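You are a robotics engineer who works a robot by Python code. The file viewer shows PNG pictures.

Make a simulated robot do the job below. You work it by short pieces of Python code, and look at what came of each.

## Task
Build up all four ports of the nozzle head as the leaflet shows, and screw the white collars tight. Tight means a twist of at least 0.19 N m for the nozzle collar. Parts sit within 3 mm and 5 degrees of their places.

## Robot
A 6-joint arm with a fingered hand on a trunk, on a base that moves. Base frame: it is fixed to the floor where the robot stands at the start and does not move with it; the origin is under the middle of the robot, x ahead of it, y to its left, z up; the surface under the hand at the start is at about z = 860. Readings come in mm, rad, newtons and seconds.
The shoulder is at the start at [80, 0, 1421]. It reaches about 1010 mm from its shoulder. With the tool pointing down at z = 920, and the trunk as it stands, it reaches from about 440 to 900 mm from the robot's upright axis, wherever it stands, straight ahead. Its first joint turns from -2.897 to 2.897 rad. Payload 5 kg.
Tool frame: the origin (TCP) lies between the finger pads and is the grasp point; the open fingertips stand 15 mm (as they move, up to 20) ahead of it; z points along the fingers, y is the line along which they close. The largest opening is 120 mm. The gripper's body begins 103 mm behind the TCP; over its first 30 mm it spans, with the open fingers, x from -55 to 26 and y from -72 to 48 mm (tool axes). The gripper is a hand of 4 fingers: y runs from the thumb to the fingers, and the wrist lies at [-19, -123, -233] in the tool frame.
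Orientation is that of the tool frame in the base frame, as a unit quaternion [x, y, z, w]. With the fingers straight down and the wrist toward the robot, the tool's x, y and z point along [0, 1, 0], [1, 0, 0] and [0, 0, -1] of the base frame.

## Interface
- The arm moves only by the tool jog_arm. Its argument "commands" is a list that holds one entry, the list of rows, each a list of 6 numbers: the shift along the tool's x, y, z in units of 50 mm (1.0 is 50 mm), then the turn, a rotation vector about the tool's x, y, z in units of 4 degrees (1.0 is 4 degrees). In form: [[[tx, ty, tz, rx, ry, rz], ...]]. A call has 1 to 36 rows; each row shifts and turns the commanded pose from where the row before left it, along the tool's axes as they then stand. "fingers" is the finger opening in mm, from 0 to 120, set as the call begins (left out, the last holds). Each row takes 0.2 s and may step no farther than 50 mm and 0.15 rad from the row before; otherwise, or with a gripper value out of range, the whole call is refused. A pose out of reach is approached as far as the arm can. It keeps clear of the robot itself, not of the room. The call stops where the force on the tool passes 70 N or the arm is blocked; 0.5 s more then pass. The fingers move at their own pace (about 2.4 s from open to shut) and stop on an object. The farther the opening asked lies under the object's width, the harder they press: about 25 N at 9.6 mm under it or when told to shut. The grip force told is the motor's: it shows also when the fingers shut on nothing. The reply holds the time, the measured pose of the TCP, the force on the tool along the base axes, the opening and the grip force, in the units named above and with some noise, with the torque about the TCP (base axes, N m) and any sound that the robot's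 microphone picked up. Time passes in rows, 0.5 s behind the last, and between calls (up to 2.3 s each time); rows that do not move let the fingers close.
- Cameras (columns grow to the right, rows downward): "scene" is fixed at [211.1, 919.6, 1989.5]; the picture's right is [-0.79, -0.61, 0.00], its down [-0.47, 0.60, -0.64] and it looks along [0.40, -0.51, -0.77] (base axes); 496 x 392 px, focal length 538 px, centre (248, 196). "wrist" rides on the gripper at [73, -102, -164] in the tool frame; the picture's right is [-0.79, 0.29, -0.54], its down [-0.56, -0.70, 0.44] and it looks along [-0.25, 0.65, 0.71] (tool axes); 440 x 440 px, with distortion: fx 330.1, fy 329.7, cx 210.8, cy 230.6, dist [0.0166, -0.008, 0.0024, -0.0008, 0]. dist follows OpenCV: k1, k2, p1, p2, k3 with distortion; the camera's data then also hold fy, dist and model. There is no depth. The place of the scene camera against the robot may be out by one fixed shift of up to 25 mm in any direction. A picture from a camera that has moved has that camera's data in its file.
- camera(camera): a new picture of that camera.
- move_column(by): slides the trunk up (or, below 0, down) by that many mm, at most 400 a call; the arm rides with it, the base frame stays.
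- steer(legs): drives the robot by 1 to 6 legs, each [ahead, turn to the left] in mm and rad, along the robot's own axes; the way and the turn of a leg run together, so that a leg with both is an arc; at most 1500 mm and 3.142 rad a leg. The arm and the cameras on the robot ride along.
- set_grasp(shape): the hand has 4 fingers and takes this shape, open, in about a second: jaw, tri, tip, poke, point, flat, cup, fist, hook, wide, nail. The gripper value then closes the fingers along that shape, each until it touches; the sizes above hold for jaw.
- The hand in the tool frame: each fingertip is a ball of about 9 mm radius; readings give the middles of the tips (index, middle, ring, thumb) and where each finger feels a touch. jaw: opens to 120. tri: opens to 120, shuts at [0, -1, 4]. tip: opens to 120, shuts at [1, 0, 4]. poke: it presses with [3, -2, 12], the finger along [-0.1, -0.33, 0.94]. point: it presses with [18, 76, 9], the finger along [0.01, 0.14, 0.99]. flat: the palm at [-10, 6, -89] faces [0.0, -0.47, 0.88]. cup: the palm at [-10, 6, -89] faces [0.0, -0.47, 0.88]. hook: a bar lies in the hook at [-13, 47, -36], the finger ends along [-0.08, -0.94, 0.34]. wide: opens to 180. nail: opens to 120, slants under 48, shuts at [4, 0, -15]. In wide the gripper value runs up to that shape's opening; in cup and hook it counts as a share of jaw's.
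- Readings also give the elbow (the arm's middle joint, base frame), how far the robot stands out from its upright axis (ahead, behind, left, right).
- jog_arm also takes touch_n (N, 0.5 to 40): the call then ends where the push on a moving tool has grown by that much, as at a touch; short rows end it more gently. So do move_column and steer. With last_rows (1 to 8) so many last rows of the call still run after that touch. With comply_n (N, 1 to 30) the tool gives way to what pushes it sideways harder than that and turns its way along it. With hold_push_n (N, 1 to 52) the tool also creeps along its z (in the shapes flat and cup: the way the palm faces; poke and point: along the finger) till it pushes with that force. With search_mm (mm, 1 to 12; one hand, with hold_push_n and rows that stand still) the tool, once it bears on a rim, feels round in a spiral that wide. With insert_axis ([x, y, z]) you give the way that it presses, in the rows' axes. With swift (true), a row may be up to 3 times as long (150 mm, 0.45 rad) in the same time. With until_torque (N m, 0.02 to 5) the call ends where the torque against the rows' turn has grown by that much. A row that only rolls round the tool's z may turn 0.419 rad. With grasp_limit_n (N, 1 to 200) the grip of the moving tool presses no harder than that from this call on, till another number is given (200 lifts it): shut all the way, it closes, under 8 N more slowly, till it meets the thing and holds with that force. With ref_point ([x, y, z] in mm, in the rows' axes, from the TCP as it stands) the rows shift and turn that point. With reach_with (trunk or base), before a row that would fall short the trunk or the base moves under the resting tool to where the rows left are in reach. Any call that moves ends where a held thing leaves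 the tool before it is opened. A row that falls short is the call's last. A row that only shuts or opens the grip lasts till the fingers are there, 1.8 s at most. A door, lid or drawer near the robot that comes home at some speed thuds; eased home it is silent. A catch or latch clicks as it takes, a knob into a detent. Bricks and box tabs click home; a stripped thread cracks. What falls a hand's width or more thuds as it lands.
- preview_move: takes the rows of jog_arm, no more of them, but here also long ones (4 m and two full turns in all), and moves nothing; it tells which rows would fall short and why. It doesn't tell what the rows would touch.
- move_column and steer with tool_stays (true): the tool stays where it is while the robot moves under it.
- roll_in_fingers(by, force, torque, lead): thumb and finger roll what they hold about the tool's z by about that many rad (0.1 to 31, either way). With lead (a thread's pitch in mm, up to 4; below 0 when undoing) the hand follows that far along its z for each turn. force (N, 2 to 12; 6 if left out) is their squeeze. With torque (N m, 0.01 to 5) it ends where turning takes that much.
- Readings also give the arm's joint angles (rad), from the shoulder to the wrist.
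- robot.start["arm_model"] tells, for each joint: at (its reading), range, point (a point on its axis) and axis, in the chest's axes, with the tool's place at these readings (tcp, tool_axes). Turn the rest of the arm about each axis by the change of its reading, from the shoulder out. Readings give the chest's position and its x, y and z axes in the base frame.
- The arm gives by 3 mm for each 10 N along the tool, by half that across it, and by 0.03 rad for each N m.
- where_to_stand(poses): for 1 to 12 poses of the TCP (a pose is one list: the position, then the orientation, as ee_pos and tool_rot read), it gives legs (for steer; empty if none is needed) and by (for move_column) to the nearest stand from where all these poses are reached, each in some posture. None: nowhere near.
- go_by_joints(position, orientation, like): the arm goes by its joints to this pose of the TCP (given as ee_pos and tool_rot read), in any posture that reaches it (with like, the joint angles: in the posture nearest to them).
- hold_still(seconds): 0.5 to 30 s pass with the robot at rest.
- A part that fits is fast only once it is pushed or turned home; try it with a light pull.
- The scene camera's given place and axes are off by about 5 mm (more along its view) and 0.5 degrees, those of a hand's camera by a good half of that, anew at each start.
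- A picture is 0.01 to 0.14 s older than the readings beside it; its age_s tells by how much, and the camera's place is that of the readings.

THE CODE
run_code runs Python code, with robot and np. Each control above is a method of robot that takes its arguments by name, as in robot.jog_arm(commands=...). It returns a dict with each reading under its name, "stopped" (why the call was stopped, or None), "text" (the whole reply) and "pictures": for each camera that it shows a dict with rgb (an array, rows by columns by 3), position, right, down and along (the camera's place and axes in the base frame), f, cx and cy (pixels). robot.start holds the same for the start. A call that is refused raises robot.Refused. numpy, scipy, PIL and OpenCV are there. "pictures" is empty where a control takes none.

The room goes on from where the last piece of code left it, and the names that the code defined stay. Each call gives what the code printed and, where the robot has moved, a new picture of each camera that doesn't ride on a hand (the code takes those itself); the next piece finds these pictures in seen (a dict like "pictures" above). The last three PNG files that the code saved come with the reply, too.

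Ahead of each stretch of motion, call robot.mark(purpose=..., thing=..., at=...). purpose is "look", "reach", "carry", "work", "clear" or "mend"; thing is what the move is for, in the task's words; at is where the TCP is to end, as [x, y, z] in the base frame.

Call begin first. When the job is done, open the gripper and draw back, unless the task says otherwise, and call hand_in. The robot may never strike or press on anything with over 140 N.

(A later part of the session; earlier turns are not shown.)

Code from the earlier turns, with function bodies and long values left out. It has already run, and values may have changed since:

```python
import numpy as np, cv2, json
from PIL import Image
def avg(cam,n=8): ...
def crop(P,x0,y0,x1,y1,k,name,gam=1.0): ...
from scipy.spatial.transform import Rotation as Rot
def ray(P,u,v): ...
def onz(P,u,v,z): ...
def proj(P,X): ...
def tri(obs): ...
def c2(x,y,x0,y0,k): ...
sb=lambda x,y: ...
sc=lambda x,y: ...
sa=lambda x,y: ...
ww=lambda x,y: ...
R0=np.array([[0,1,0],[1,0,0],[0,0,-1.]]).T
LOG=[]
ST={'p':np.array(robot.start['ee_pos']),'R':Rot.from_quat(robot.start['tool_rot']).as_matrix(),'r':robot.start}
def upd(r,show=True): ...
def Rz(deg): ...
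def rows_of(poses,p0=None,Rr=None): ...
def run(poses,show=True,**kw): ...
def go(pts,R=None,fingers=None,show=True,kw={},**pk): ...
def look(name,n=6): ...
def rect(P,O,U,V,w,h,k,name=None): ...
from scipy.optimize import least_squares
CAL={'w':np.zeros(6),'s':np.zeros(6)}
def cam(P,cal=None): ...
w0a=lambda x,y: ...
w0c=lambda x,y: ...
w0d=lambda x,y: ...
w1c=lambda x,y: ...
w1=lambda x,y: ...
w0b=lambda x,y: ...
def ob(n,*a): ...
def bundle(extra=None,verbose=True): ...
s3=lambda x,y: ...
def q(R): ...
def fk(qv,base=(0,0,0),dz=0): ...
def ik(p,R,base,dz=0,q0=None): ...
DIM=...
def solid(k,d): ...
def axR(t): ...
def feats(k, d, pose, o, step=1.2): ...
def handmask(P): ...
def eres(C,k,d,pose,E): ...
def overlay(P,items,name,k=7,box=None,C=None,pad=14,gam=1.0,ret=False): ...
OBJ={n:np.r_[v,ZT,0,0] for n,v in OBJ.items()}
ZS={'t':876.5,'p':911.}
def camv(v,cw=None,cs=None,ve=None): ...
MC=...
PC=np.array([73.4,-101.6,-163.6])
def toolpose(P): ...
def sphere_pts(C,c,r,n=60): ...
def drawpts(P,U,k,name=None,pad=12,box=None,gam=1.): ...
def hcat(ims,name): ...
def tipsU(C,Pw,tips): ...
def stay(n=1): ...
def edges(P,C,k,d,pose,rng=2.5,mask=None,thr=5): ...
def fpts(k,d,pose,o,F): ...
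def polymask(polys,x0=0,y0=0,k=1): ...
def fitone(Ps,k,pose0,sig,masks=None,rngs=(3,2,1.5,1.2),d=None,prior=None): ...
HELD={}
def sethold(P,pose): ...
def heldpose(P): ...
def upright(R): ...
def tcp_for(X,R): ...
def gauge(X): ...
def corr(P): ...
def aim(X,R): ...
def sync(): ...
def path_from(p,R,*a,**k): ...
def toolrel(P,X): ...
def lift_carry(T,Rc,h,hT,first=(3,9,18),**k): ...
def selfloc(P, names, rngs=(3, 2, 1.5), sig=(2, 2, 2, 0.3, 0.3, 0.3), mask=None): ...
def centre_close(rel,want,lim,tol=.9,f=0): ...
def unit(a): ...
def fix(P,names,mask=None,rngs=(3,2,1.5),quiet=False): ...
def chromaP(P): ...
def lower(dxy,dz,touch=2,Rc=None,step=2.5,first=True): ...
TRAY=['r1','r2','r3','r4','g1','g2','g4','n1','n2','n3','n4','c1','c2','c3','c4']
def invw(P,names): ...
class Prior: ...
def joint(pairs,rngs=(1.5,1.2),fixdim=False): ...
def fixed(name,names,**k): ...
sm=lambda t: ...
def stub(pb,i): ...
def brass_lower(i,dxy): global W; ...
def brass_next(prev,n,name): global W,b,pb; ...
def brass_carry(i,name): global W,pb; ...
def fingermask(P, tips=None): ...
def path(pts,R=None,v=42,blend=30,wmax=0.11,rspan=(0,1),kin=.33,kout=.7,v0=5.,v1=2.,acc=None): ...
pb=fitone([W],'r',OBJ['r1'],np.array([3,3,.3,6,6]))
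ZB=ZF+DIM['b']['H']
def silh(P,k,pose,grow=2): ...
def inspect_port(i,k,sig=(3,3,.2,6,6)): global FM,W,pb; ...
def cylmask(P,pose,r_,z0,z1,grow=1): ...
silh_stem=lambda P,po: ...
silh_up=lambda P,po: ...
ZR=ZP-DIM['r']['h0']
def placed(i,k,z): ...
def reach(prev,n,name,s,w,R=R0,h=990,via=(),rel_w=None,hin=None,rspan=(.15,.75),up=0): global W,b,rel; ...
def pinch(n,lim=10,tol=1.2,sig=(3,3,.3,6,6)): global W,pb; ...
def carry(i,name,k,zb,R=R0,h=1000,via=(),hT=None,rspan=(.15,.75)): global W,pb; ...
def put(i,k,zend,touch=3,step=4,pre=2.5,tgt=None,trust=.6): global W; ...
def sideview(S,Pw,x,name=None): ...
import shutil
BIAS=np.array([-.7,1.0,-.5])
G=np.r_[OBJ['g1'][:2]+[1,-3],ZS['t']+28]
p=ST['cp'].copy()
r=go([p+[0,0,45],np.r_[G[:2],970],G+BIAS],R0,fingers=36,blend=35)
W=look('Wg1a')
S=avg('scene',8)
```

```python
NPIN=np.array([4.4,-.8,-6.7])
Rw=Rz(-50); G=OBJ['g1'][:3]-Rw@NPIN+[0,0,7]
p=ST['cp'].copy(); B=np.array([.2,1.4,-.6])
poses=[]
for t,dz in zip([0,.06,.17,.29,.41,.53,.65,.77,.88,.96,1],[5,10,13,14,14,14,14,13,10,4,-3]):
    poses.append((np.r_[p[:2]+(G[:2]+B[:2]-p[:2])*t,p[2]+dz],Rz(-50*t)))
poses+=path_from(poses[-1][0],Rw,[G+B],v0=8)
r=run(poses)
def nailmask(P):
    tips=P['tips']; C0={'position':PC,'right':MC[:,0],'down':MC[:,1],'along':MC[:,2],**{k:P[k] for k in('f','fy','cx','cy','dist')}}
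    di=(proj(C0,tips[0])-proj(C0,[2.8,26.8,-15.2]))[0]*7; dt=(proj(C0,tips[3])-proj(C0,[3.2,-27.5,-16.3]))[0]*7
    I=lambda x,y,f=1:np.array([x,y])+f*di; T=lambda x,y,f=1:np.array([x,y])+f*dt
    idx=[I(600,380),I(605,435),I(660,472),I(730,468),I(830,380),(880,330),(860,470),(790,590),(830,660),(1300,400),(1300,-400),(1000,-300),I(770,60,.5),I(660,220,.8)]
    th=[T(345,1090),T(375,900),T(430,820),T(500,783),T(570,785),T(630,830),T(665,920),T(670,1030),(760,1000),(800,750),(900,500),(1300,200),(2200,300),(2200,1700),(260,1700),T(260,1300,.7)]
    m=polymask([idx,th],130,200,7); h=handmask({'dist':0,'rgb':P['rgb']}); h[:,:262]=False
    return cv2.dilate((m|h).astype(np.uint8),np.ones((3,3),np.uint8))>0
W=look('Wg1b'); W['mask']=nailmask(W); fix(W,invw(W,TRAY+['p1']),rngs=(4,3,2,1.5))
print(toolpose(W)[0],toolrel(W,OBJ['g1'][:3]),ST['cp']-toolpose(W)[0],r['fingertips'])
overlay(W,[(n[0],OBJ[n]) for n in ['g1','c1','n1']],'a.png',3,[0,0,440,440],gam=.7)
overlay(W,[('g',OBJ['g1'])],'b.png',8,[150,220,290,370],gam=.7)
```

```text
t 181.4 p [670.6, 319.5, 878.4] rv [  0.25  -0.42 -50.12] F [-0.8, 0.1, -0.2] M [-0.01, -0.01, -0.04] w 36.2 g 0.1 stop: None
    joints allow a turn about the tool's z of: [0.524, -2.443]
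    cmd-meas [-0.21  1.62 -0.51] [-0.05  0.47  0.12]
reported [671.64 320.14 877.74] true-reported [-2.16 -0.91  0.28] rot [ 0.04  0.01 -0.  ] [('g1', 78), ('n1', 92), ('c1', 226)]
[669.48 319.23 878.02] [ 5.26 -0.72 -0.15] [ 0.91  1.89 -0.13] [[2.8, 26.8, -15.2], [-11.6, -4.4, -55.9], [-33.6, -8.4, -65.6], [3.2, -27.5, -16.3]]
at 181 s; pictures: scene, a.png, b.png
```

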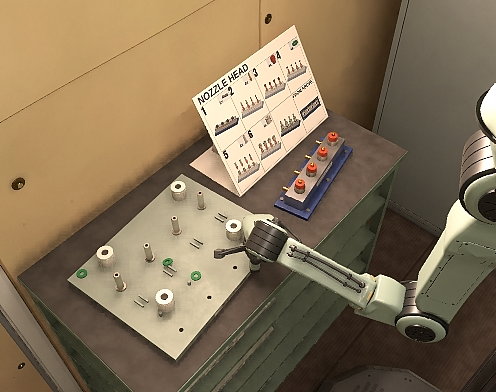

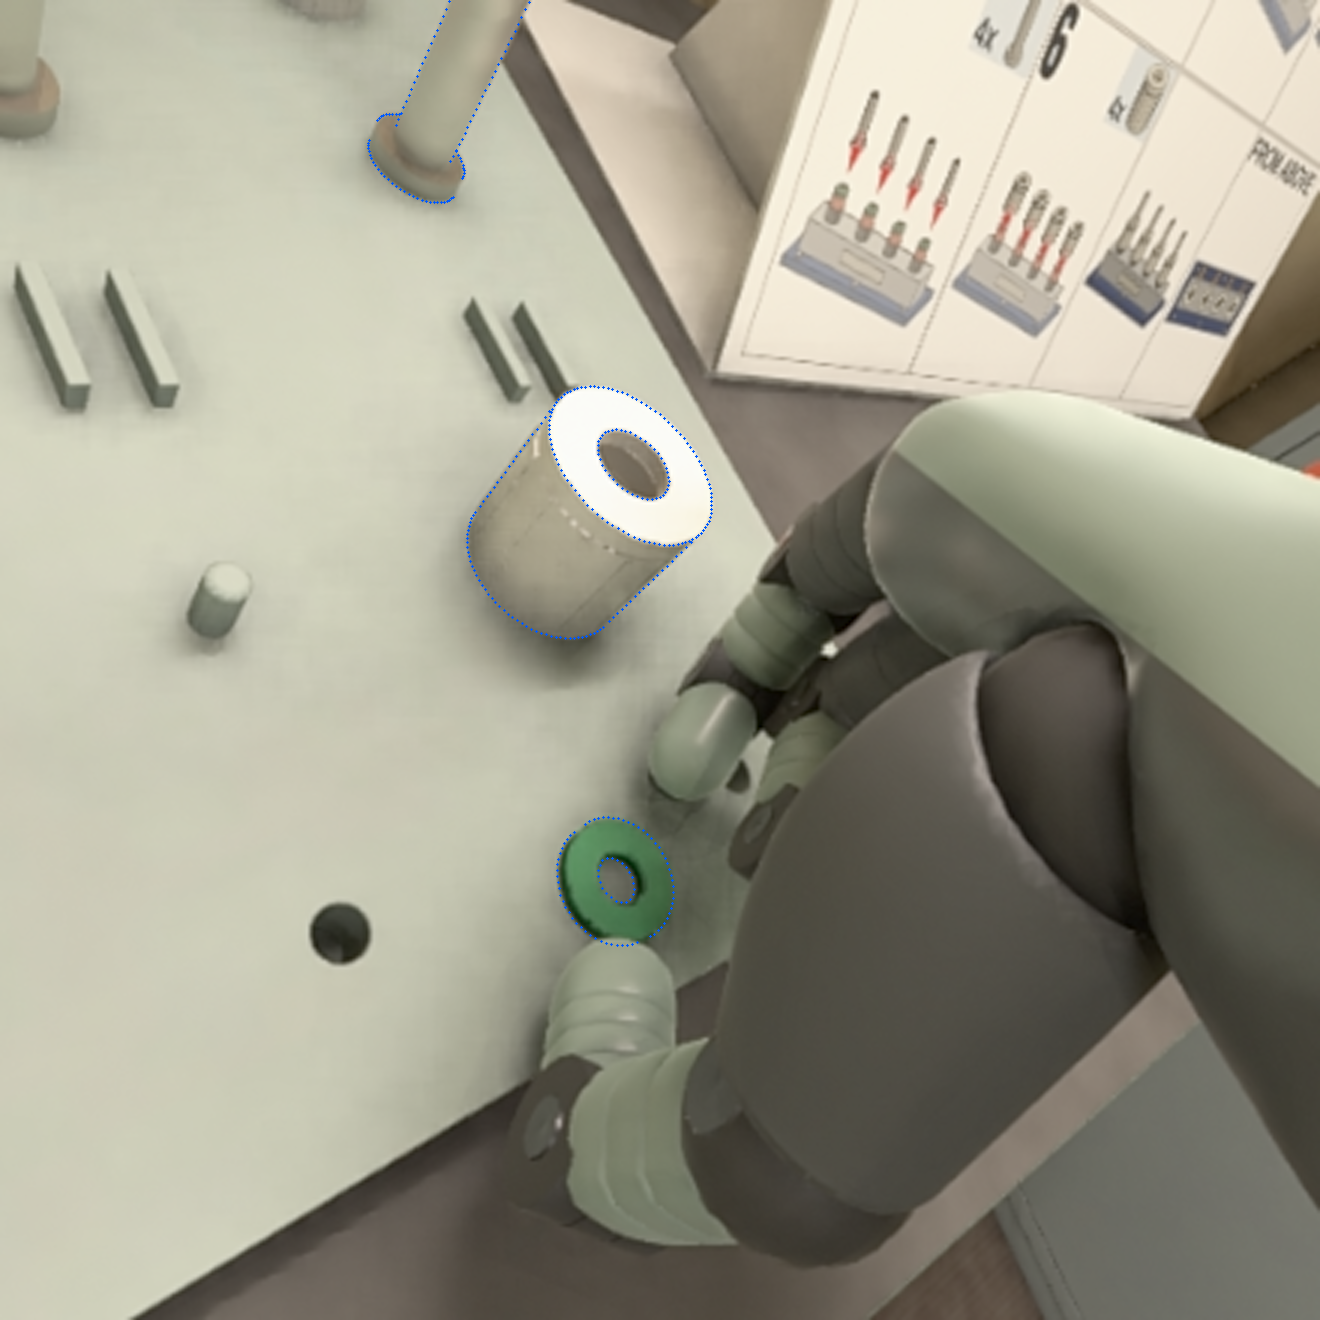

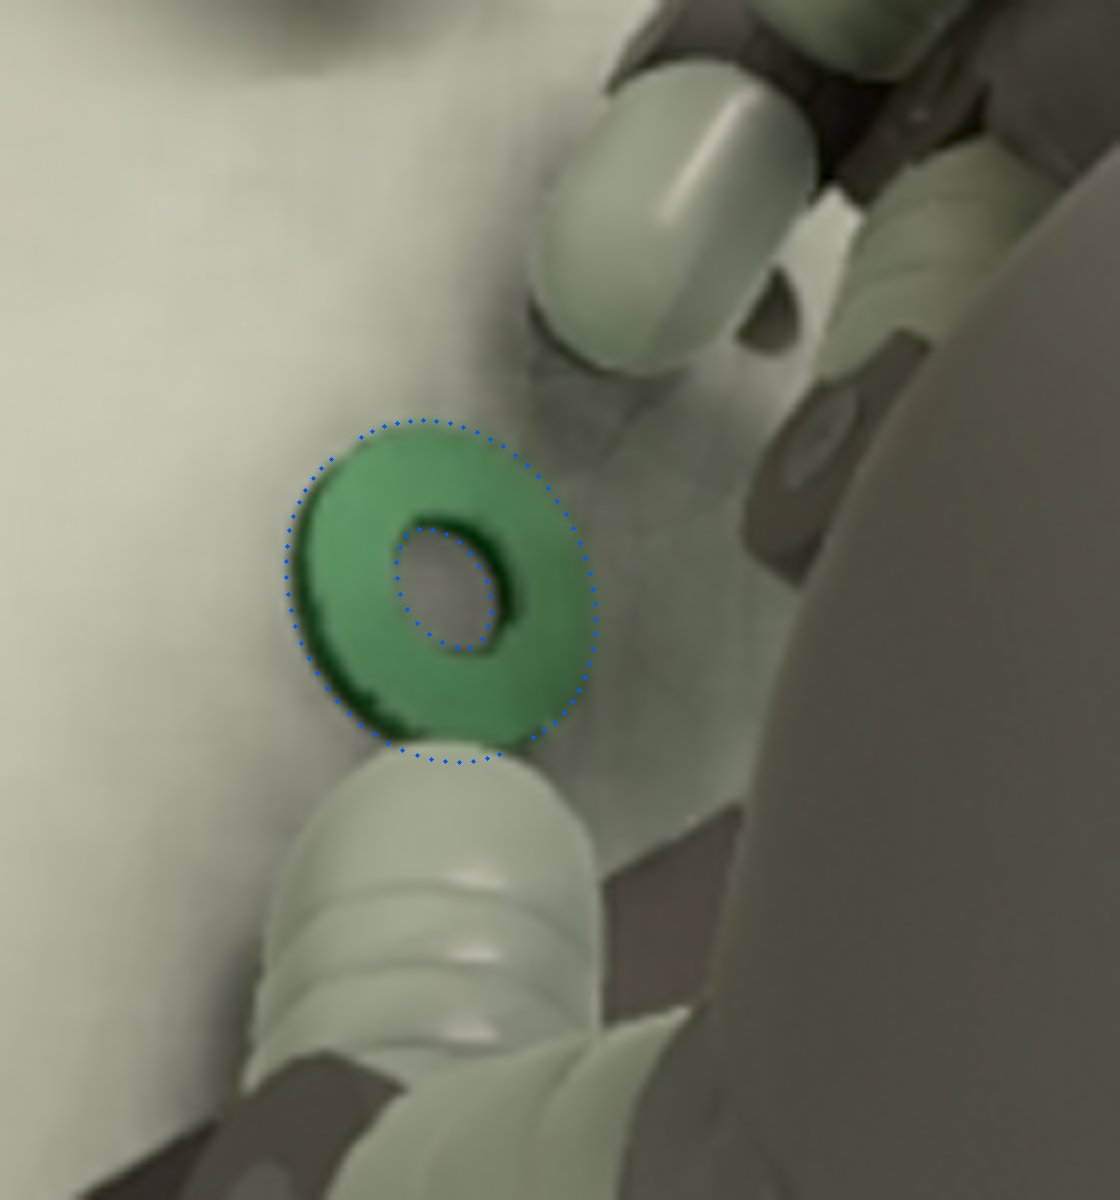

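```python
p=ST['cp'].copy()
r=run([(p+[0,0,-z],ST['cR']) for z in (2,3.5,4.7,5.7,6.7,7.7,8.7,9.7)],touch_n=3); print(r['fingertips'])
if r['stopped']: ST['cp']=np.r_[p[:2],ST['p'][2]]
print(r['text'])
```

```text
t 183.5 p [671.8, 320.0, 872.6] rv [  0.08  -0.59 -50.01] F [0.0, -0.4, 2.0] M [-0.03, -0.03, -0.02] w 36.0 g 0.1 stop: stopped in row 8: the force on the tool changed by as much as was asked; the commanded pose now lies on the row's line, as far along as the tool got
    touch: [[7.8, 21.6, -4.7], -, -, -] | joints allow a turn about the tool's z of: [0.524, -2.443] | stopped in row 8: the force on the tool changed by as much as was asked; the commanded pose now lies on the row's line, as far along as the tool got
    cmd-meas [-1.41  1.12 -4.41] [0.17 0.55 0.01]
[[2.8, 26.8, -15.2], [-11.6, -4.4, -55.9], [-33.6, -8.4, -65.6], [3.2, -27.5, -16.3]]
clock: 183.5
ee_pos: [671.8, 320.0, 872.6]
tool_rot: [0.94, 0.342, 0.004, 0.003]
contact_force: [0.0, -0.4, 2.0]
moment: [-0.03, -0.03, -0.02]
width: 36.0
gripper_force: 0.1
shape: nail
fingertips: [[2.8, 26.8, -15.2], [-11.6, -4.4, -55.9], [-33.6, -8.4, -65.6], [3.2, -27.5, -16.3]]
touch: [[7.8, 21.6, -4.7], -, -, -]
joint angles: [-0.321, -0.056, 0.0, 2.012, -0.606, -1.669, 1.063]
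elbow: [263.6, 293.8, 1012.4]
joints allow a turn about the tool's z of: [0.524, -2.443]
trunk travel left (down, up): [-700.0, 140.0]
robot x, y, heading: [170.0, 286.3, 0.017]
stands out: [560.0, 296.0, 338.0, 338.0]
chest position: [168.4, 286.5, 1420.5]
chest axes: [[0.9999, 0.0147, 0.0002], [-0.0147, 0.9999, 0.0], [-0.0002, -0.0001, 1.0]]
stopped in row 8: the force on the tool changed by as much as was asked; the commanded pose now lies on the row's line, as far along as the tool got
at 183 s; pictures: scene
```

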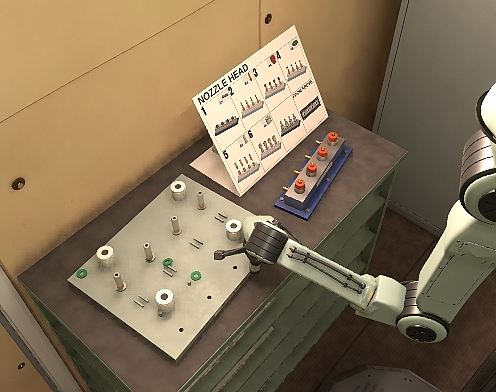

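```python
r=run(stay(1),fingers=0,grasp_limit_n=5,hold_push_n=3); print(r['fingertips']); ST['cp'][2]=ST['p'][2]
W=look('Wg1c'); W['mask']=nailmask(W); fix(W,invw(W,[n for n in TRAY if n!='g1']),rngs=(4,3,2,1.5))
pb=fitone([W],'g',OBJ['g1'],np.array([3,3,.5,5,5]),rngs=(4,3,2,1.5,1.2)); sethold(W,pb)
overlay(W,[('g',pb)],'a.png',8,[150,220,290,370],gam=.7)
```

```text
t 185.0 p [671.4, 319.9, 872.6] rv [  0.25  -0.42 -50.12] F [-0.2, 0.4, 2.9] M [0.02, 0.04, 0.0] w 17.7 g 5.0 stop: None
    touch: [[3.7, 10.1, -8.7], -, -, [3.7, -14.9, -8.6]] | joints allow a turn about the tool's z of: [0.524, -2.443]
    cmd-meas [-1.01  1.22  0.  ] [-0.05  0.47  0.12]
[[5.0, 16.8, -14.4], [-11.7, -4.0, -60.5], [-33.4, -8.3, -69.6], [3.0, -21.8, -16.2]]
reported [670.23 319.06 873.23] true-reported [-1.28  0.05 -0.09] rot [-0.03  0.2   0.12] [('n1', 85), ('c1', 223)]
g pose [670.57 324.34 878.15  -0.51   0.18] sd [0.13 0.4  0.48 0.96 1.9 ] n [54] med [0.11]
held [ 4.63 -2.93 -5.01] axis deg [0.68 0.08]
at 185 s; pictures: scene, a.png
```

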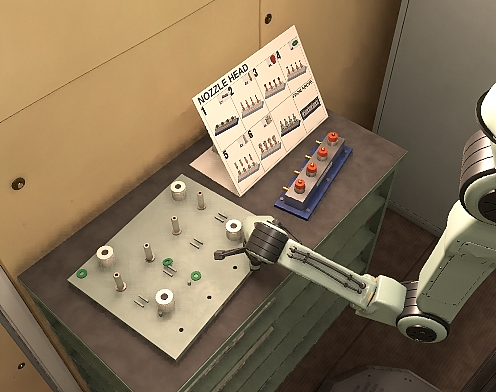

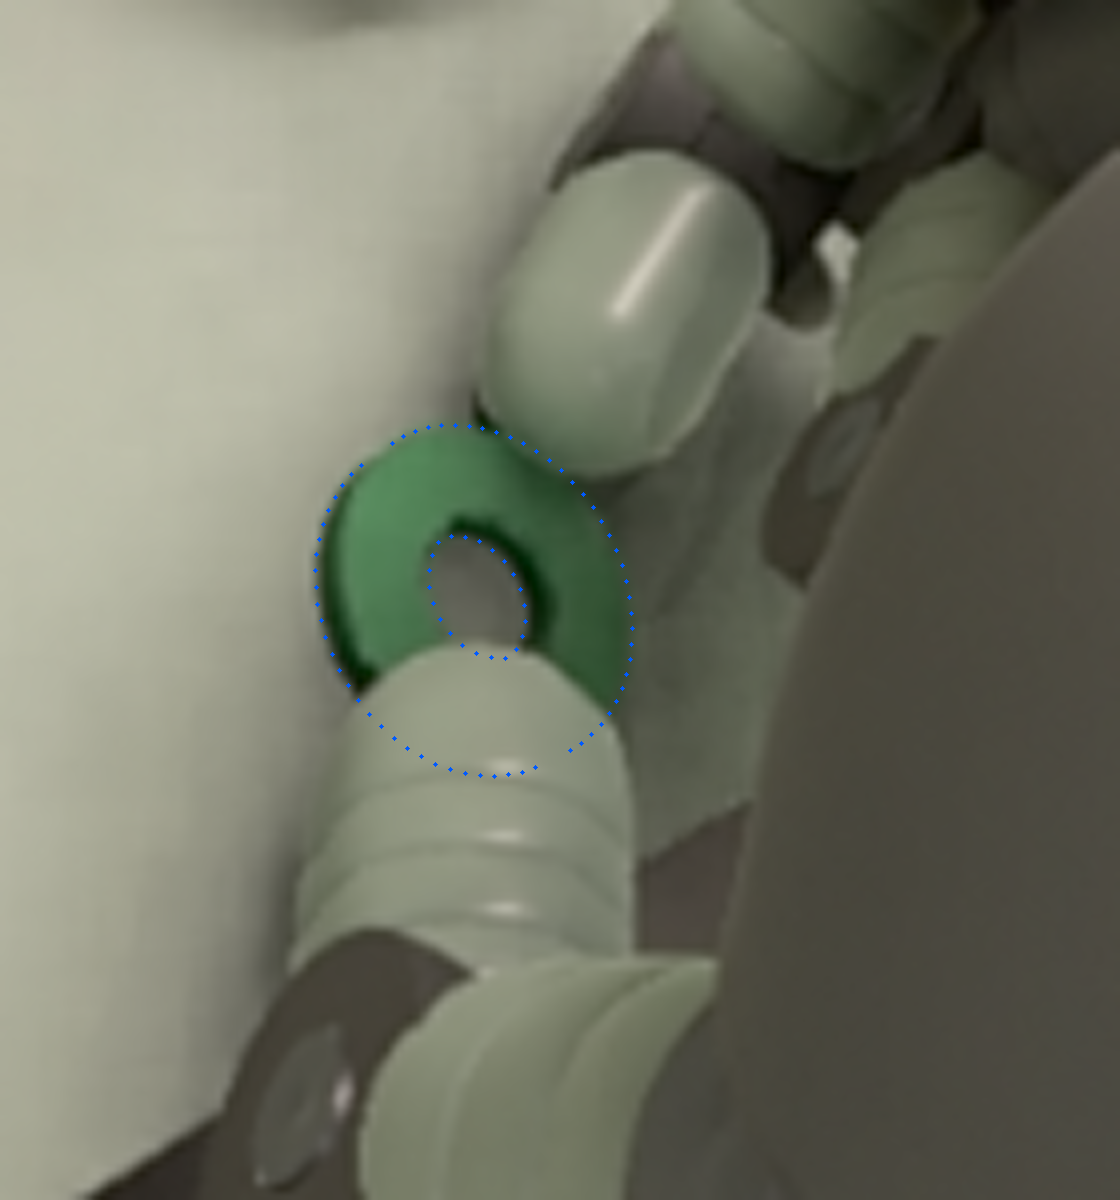

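```python
robot.mark(purpose='carry',thing='green washer 1 to port 4',at=[*OBJ['p4'][:2],935])
p=ST['cp'].copy()
r=run([(p+[0,0,z],ST['cR']) for z in (3,9,17,25,33)]); print(r['fingertips'])
W=look('Wg1d'); W['mask']=nailmask(W); fix(W,invw(W,[n for n in TRAY if n!='g1']),rngs=(4,3,2,1.5))
pb=fitone([W],'g',heldpose(W),np.array([3,3,.5,10,10]),rngs=(4,3,2,1.5,1.2)); sethold(W,pb)
overlay(W,[('g',pb)],'a.png',8,[150,220,290,370],gam=.7)
```

```text
t 186.4 p [670.7, 320.1, 905.5] rv [  0.25  -0.42 -50.12] F [0.1, 0.0, 0.1] M [-0.01, -0.02, 0.01] w 16.8 g 5.5 stop: None
    touch: [[2.6, 9.7, -8.2], -, -, [4.4, -14.9, -7.1]] | joints allow a turn about the tool's z of: [0.349, -2.269]
    cmd-meas [-0.31  1.02  0.1 ] [-0.05  0.47  0.12]
[[3.8, 15.9, -13.9], [-11.8, -3.1, -66.8], [-33.3, -6.5, -76.5], [3.0, -21.8, -16.2]]
reported [670.   320.14 904.44] true-reported [-1.17 -0.72  1.01] rot [-0.06 -0.    0.11] [('n1', 140), ('c1', 227), ('c3', 55)]
g pose [670.2  325.63 910.35  -0.55  -1.04] sd [0.13 0.4  0.48 0.99 2.08] n [55] med [0.14]
held [ 5.07 -3.86 -4.9 ] axis deg [-0.22 -0.72]
at 186 s; pictures: scene, a.png
```

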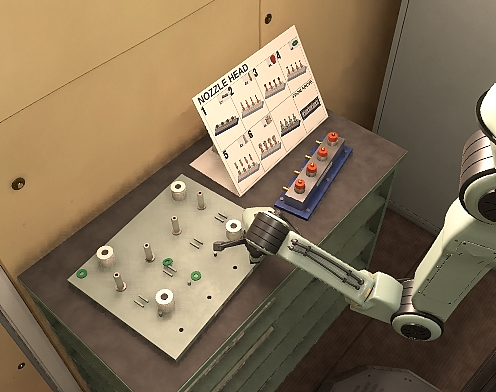

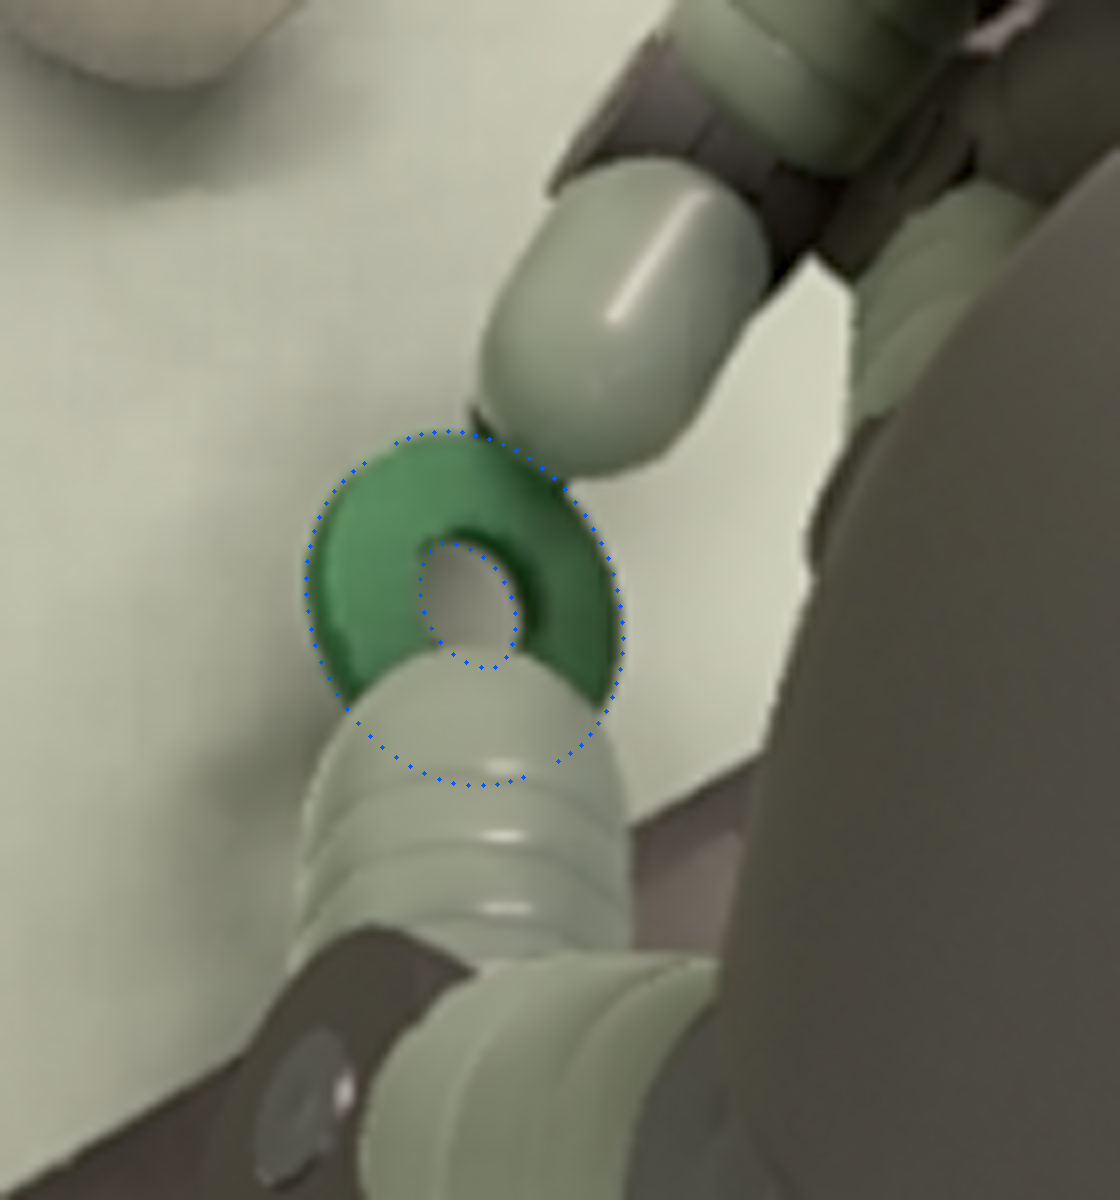

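```python
_solid0=solid
def solid(k,d):
    if 'so' in d: return d['so']
    return _solid0(k,d)
HP=DIM['p']['H']; HR=HP+DIM['r']['H']-DIM['r']['h0']; HG=HR+2.7
DIM['q']=dict(so=[(DIM['p']['r'],0,HP),(DIM['r']['r1'],HP,HR),(4.15,HR,ZB-ZS['p'])],rh=.01,H=ZB-ZS['p'])
DIM['w']=dict(so=[(DIM['p']['r'],0,HP),(DIM['r']['r1'],HP,HR),(12.5,HR,HG),(4.15,HG,ZB-ZS['p'])],rh=.01,H=ZB-ZS['p'])
_feats0=feats
def feats(k,d,pose,o,step=1.2):
    F=_feats0(k,d,pose,o,step)
    if 'so' in d:
        F=F[F[:,0]!=2]
        if k in 'qw': F=F[~((F[:,1]==len(d['so'])-1)&(F[:,0]==0))]
    return F
for i in range(1,5):
    for c in 'qw': OBJ[c+str(i)]=OBJ['p%d'%i].copy()
STATE={i:'q' for i in range(1,5)}
MASKFN=nailmask
def inspect_port(i,k,sig=(3,3,.2,6,6),box=[140,225,275,355],fit=True):
    global pb,W,FM
    W=look('Wp%s%d_%d'%(k,i,len(LOG))); FM=MASKFN(W); W['mask']=FM|silh(W,k,heldpose(W),3)
    fix(W,[STATE[j]+str(j) for j in (i-1,i,i+1) if 1<=j<=4]+invw(W,TRAY))
    if fit: pb=fitone([W],k,heldpose(W),np.array(sig),[FM]); sethold(W,pb)
    else: pb=heldpose(W); print(pb)
    print('off',pb[:2]-OBJ['p%d'%i][:2],'cmd-true',ST['cp']-toolpose(W)[0])
    overlay(W,[(k,pb),(STATE[i],OBJ['p%d'%i])],'a.png',9,box,gam=.7)
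TRAY.remove('g1'); HELD['a']=unit(HELD['a']+[0,0,-2])
carry(4,'green washer 1','g',ZB+3.5,h=972,hT=975,rspan=(.15,.7))
```

```text
t 190.8 p [714.5, -106.6, 943.4] rv [-0.16  0.32 -0.16] F [0.2, 0.7, -0.5] M [-0.01, 0.02, -0.05] w 16.8 g 5.2 stop: None
    touch: [[2.7, 9.7, -6.8], -, -, [4.6, -15.4, -7.5]] | joints allow a turn about the tool's z of: [2.443, -1.571]
    cmd-meas [0.71 3.22 0.86] [ 0.09 -0.08  0.16]
reported [ 714.17 -106.1   942.71] true-reported [-0.79  0.96  2.5 ] rot [-0.61  0.17 -0.61] [('q3', 156), ('q4', 90)]
g pose [709.43 -99.71 950.08   0.83  -0.53] sd [0.2  0.13 0.2  1.38 1.77] n [50] med [0.11]
held [ 5.37 -4.02 -4.9 ] axis deg [-1.51 -0.78]
off [-2.64 -0.41] cmd-true [ 1.86  1.81 -0.97]
at 191 s; pictures: scene, a.png
```

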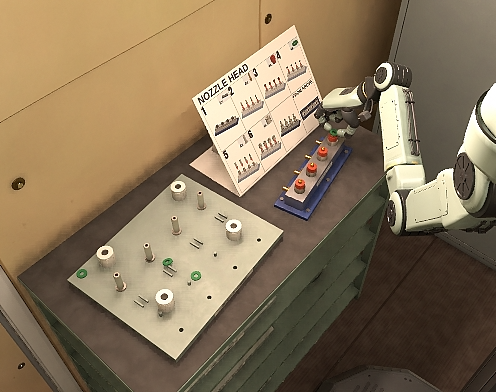

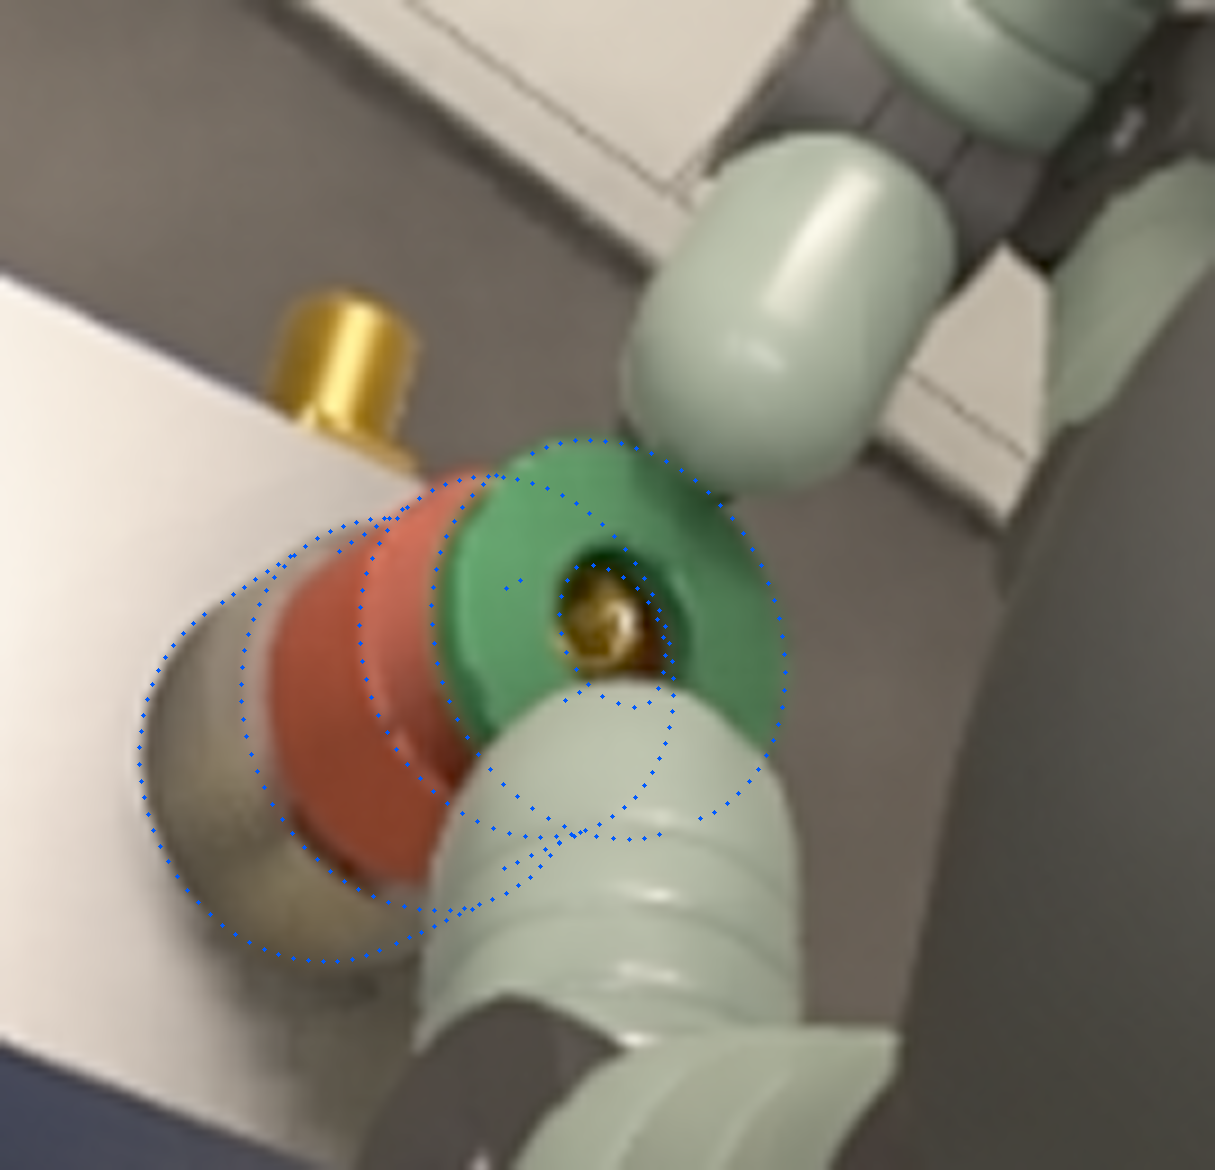

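```python
def selfloc(P,names,rngs=(3,2,1.5),sig=(.7,.7,.7,.1,.1,.1),mask=None):
    e=np.zeros(6); sig=np.array(sig)
    for rng in rngs:
        C=cam(P,{'w':CAL['w']+e}); Es=[(n,edges(P,C,n[0].lower(),DIM[n[0].lower()],OBJ[n],rng,mask)) for n in names if (OBJ[n][:3]-C['position'])@C['along']>60]; Es=[x for x in Es if len(x[1][0])>20]
        def res(x):
            C=cam(P,{'w':CAL['w']+x}); return np.concatenate([eres(C,n[0].lower(),DIM[n[0].lower()],OBJ[n],E) for n,E in Es])
        for it in range(3):
            w=1/np.sqrt(1+(res(e)/(rng*.3))**2)
            e=least_squares(lambda x:np.r_[res(x)*w/1.6,x/sig],e).x
    C=cam(P,{'w':CAL['w']+e}); C0=cam(P); p,R=toolpose(P)
    M0=np.c_[C0['right'],C0['down'],C0['along']]; M1=np.c_[C['right'],C['down'],C['along']]; dR=M1@M0.T
    p1=C['position']+dR@(p-C0['position']); print('reported',p,'true-reported',p1-p,'rot',np.degrees(Rot.from_matrix(dR).as_rotvec()),[(n,len(E[0])) for n,E in Es],'med',np.median(abs(res(e))).round(2))
    return e
fix(W,['q3','q4']); pb=fitone([W],'g',heldpose(W),np.array([3,3,.2,6,6]),[FM]); print(toolpose(W)[0],pb[:2]-OBJ['p4'][:2])
overlay(W,[('g',pb),('q',OBJ['q4']),('q',OBJ['q3'])],'a.png',6,[0,200,250,370],gam=.7)
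t=np.arange(30)*np.pi/15; U=np.concatenate([proj(cam(W),np.c_[OBJ['p%d'%j][0]+r_*np.cos(t),OBJ['p%d'%j][1]+r_*np.sin(t),0*t+ZB]) for j in (3,4) for r_ in (3.7,)])
drawpts(W,U,9,'b.png',gam=.7);
```

```text
reported [ 714.17 -106.1   942.71] true-reported [0.14 0.54 0.84] rot [ 0.01 -0.03 -0.  ] [('q3', 161), ('q4', 87)] med 0.42
g pose [ 710.31 -100.19  948.45    1.48   -0.81] sd [0.2  0.13 0.2  1.37 1.76] n [50] med [0.09]
[ 714.31 -105.56  943.55] [-1.76 -0.89]
at 191 s; pictures: a.png, b.png
```

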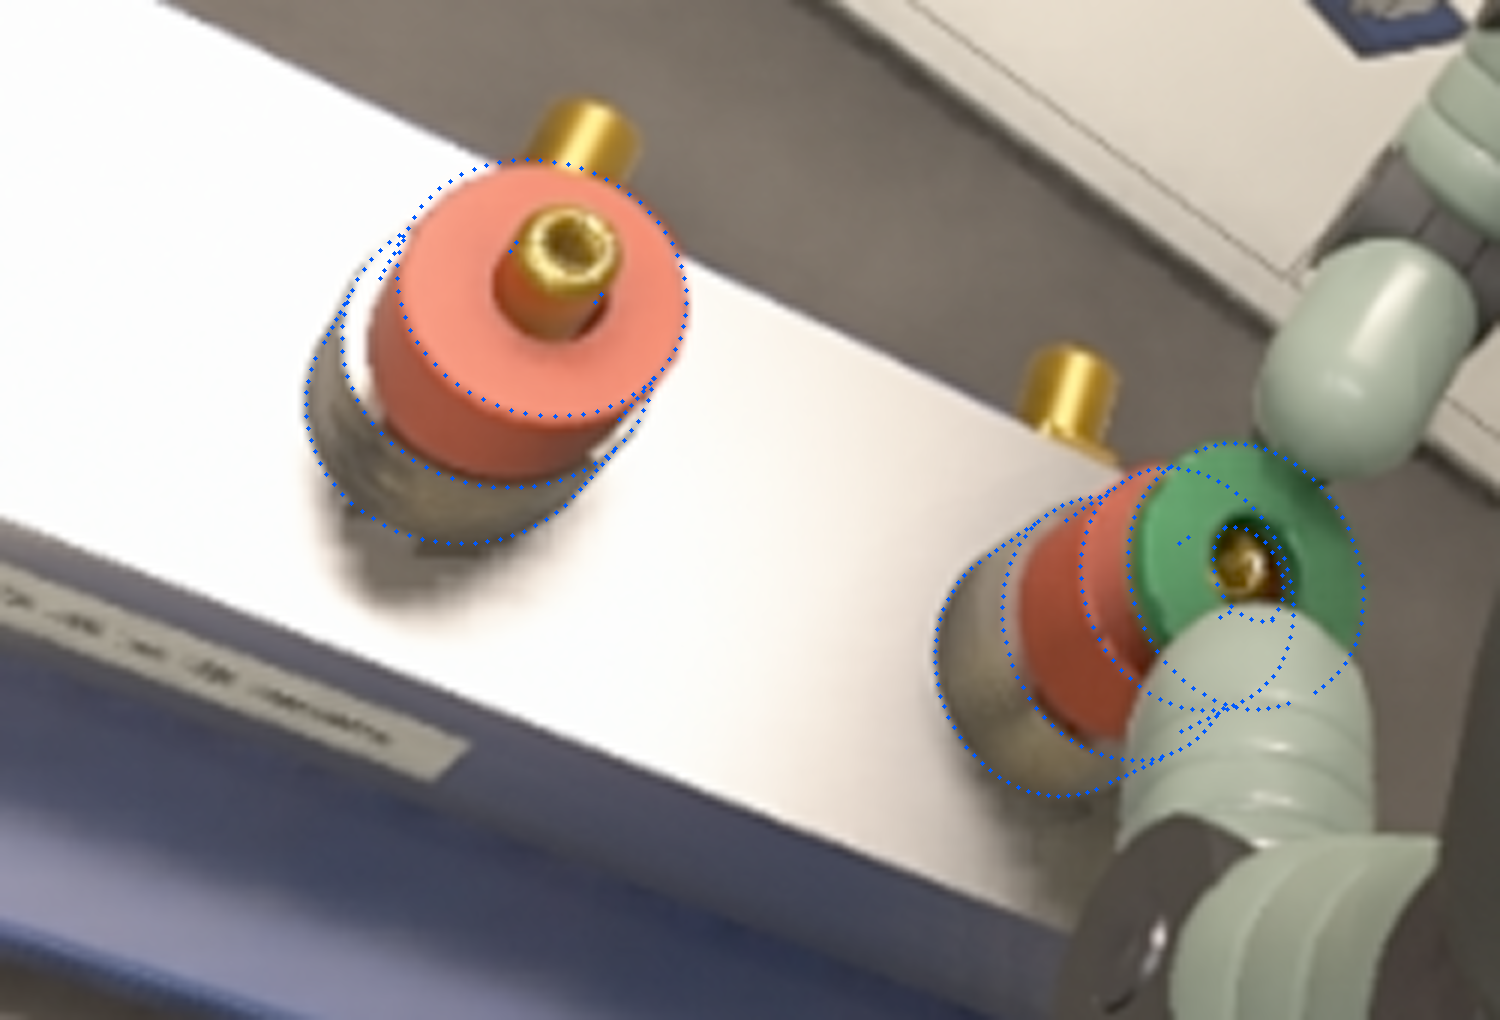

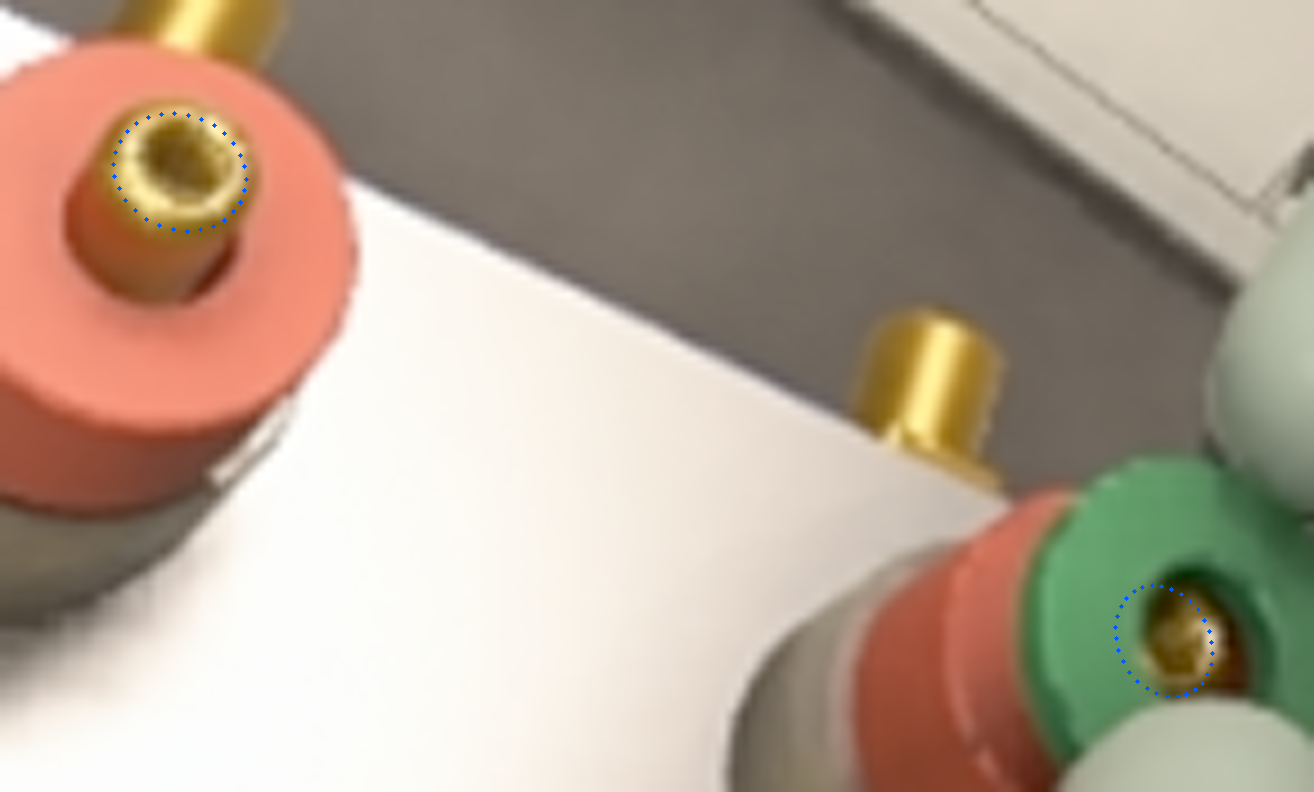

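```python
sethold(W,pb); HELD['a']=unit([0,0,-1])
r=run([(ST['cp']+[1.1,.1,-.9],ST['cR'])])
inspect_port(4,'g'); shutil.copy('a.png','b.png')
ZG=ZS['p']+HR
def put(i,k,zend,touch=3,step=4,pre=2.5,tgt=None,trust=.6,fit=False):
    global W
    e=(ST['cp']-toolpose(W)[0]-BIAS)*trust
    tgt=OBJ['p%d'%i][:2] if tgt is None else tgt
    dxy=tgt-(pb[:2]+e[:2]); print('dxy',dxy)
    p=ST['cp']+np.r_[dxy,0]; dz=pb[2]+e[2]-zend; zs=[pre*.4,pre]; z=pre; s=1.5
    while z<dz-1e-6:
        z=min(dz,z+min(s,step,max(1.,(dz-z)/2.2))); s*=1.22; zs.append(z)
    r=run([(p+[0,0,-z],ST['cR']) for z in zs],touch_n=touch)
    if r['stopped']:
        if 'measured' in r['stopped']: sync()
        else: ST['cp']=np.r_[p[:2],ST['p'][2]]
    inspect_port(i,k,fit=fit)
    return r
if np.linalg.norm(pb[:2]-OBJ['p4'][:2])<1.6: r=put(4,'g',ZG-.2,touch=2.5,pre=1.,step=2,trust=.2,tgt=OBJ['p4'][:2]+[.2,-.2])
```

```text
held [ 5.36 -4.01 -4.9 ] axis deg [-1.53 -0.87]
t 191.3 p [714.8, -105.0, 942.0] rv [-0.16  0.32 -0.16] F [0.3, -0.5, 0.1] M [0.03, -0.02, 0.0] w 16.8 g 5.2 stop: None
    touch: [[3.2, 10.0, -6.3], -, -, [4.4, -14.8, -7.4]] | joints allow a turn about the tool's z of: [2.443, -1.571]
    cmd-meas [1.51 1.72 1.36] [ 0.09 -0.08  0.16]
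reported [ 715.11 -104.68  941.53] true-reported [0.43 0.06 0.78] rot [-0.01 -0.04 -0.02] [('q3', 159), ('q4', 71)] med 0.45
g pose [711.47 -99.29 947.21   1.44  -0.21] sd [0.2  0.13 0.2  1.35 1.76] n [52] med [0.13]
held [ 5.32 -4.09 -4.9 ] axis deg [-1.57 -0.41]
off [-0.6   0.01] cmd-true [0.77 1.35 1.05]
dxy [ 0.51 -0.28]
t 193.7 p [716.1, -106.3, 934.7] rv [-0.16  0.32 -0.16] F [0.5, 0.6, 0.8] M [0.04, 0.01, -0.02] w 16.8 g 4.7 stop: stopped in row 8: the force on the tool changed by as much as was asked; the commanded pose now lies on the row's line, as far along as the tool got
    touch: [[3.4, 9.9, -7.2], -, -, [4.8, -15.2, -6.7]] | joints allow a turn about the tool's z of: [2.443, -1.571] | stopped in row 8: the force on the tool changed by as much as was asked; the commanded pose now lies on the row's line, as far along as the tool got
    cmd-meas [0.72 2.74 0.31] [ 0.09 -0.08  0.16]
reported [ 715.79 -106.13  936.45] true-reported [-0.03  0.7   0.09] rot [ 0.03 -0.   -0.  ] [('q3', 165), ('q4', 60)] med 0.45
[ 711.67 -100.1   941.44    1.5    -0.31]
off [-0.4 -0.8] cmd-true [ 1.07  1.87 -1.84]
at 194 s; pictures: scene, b.png, a.png
```

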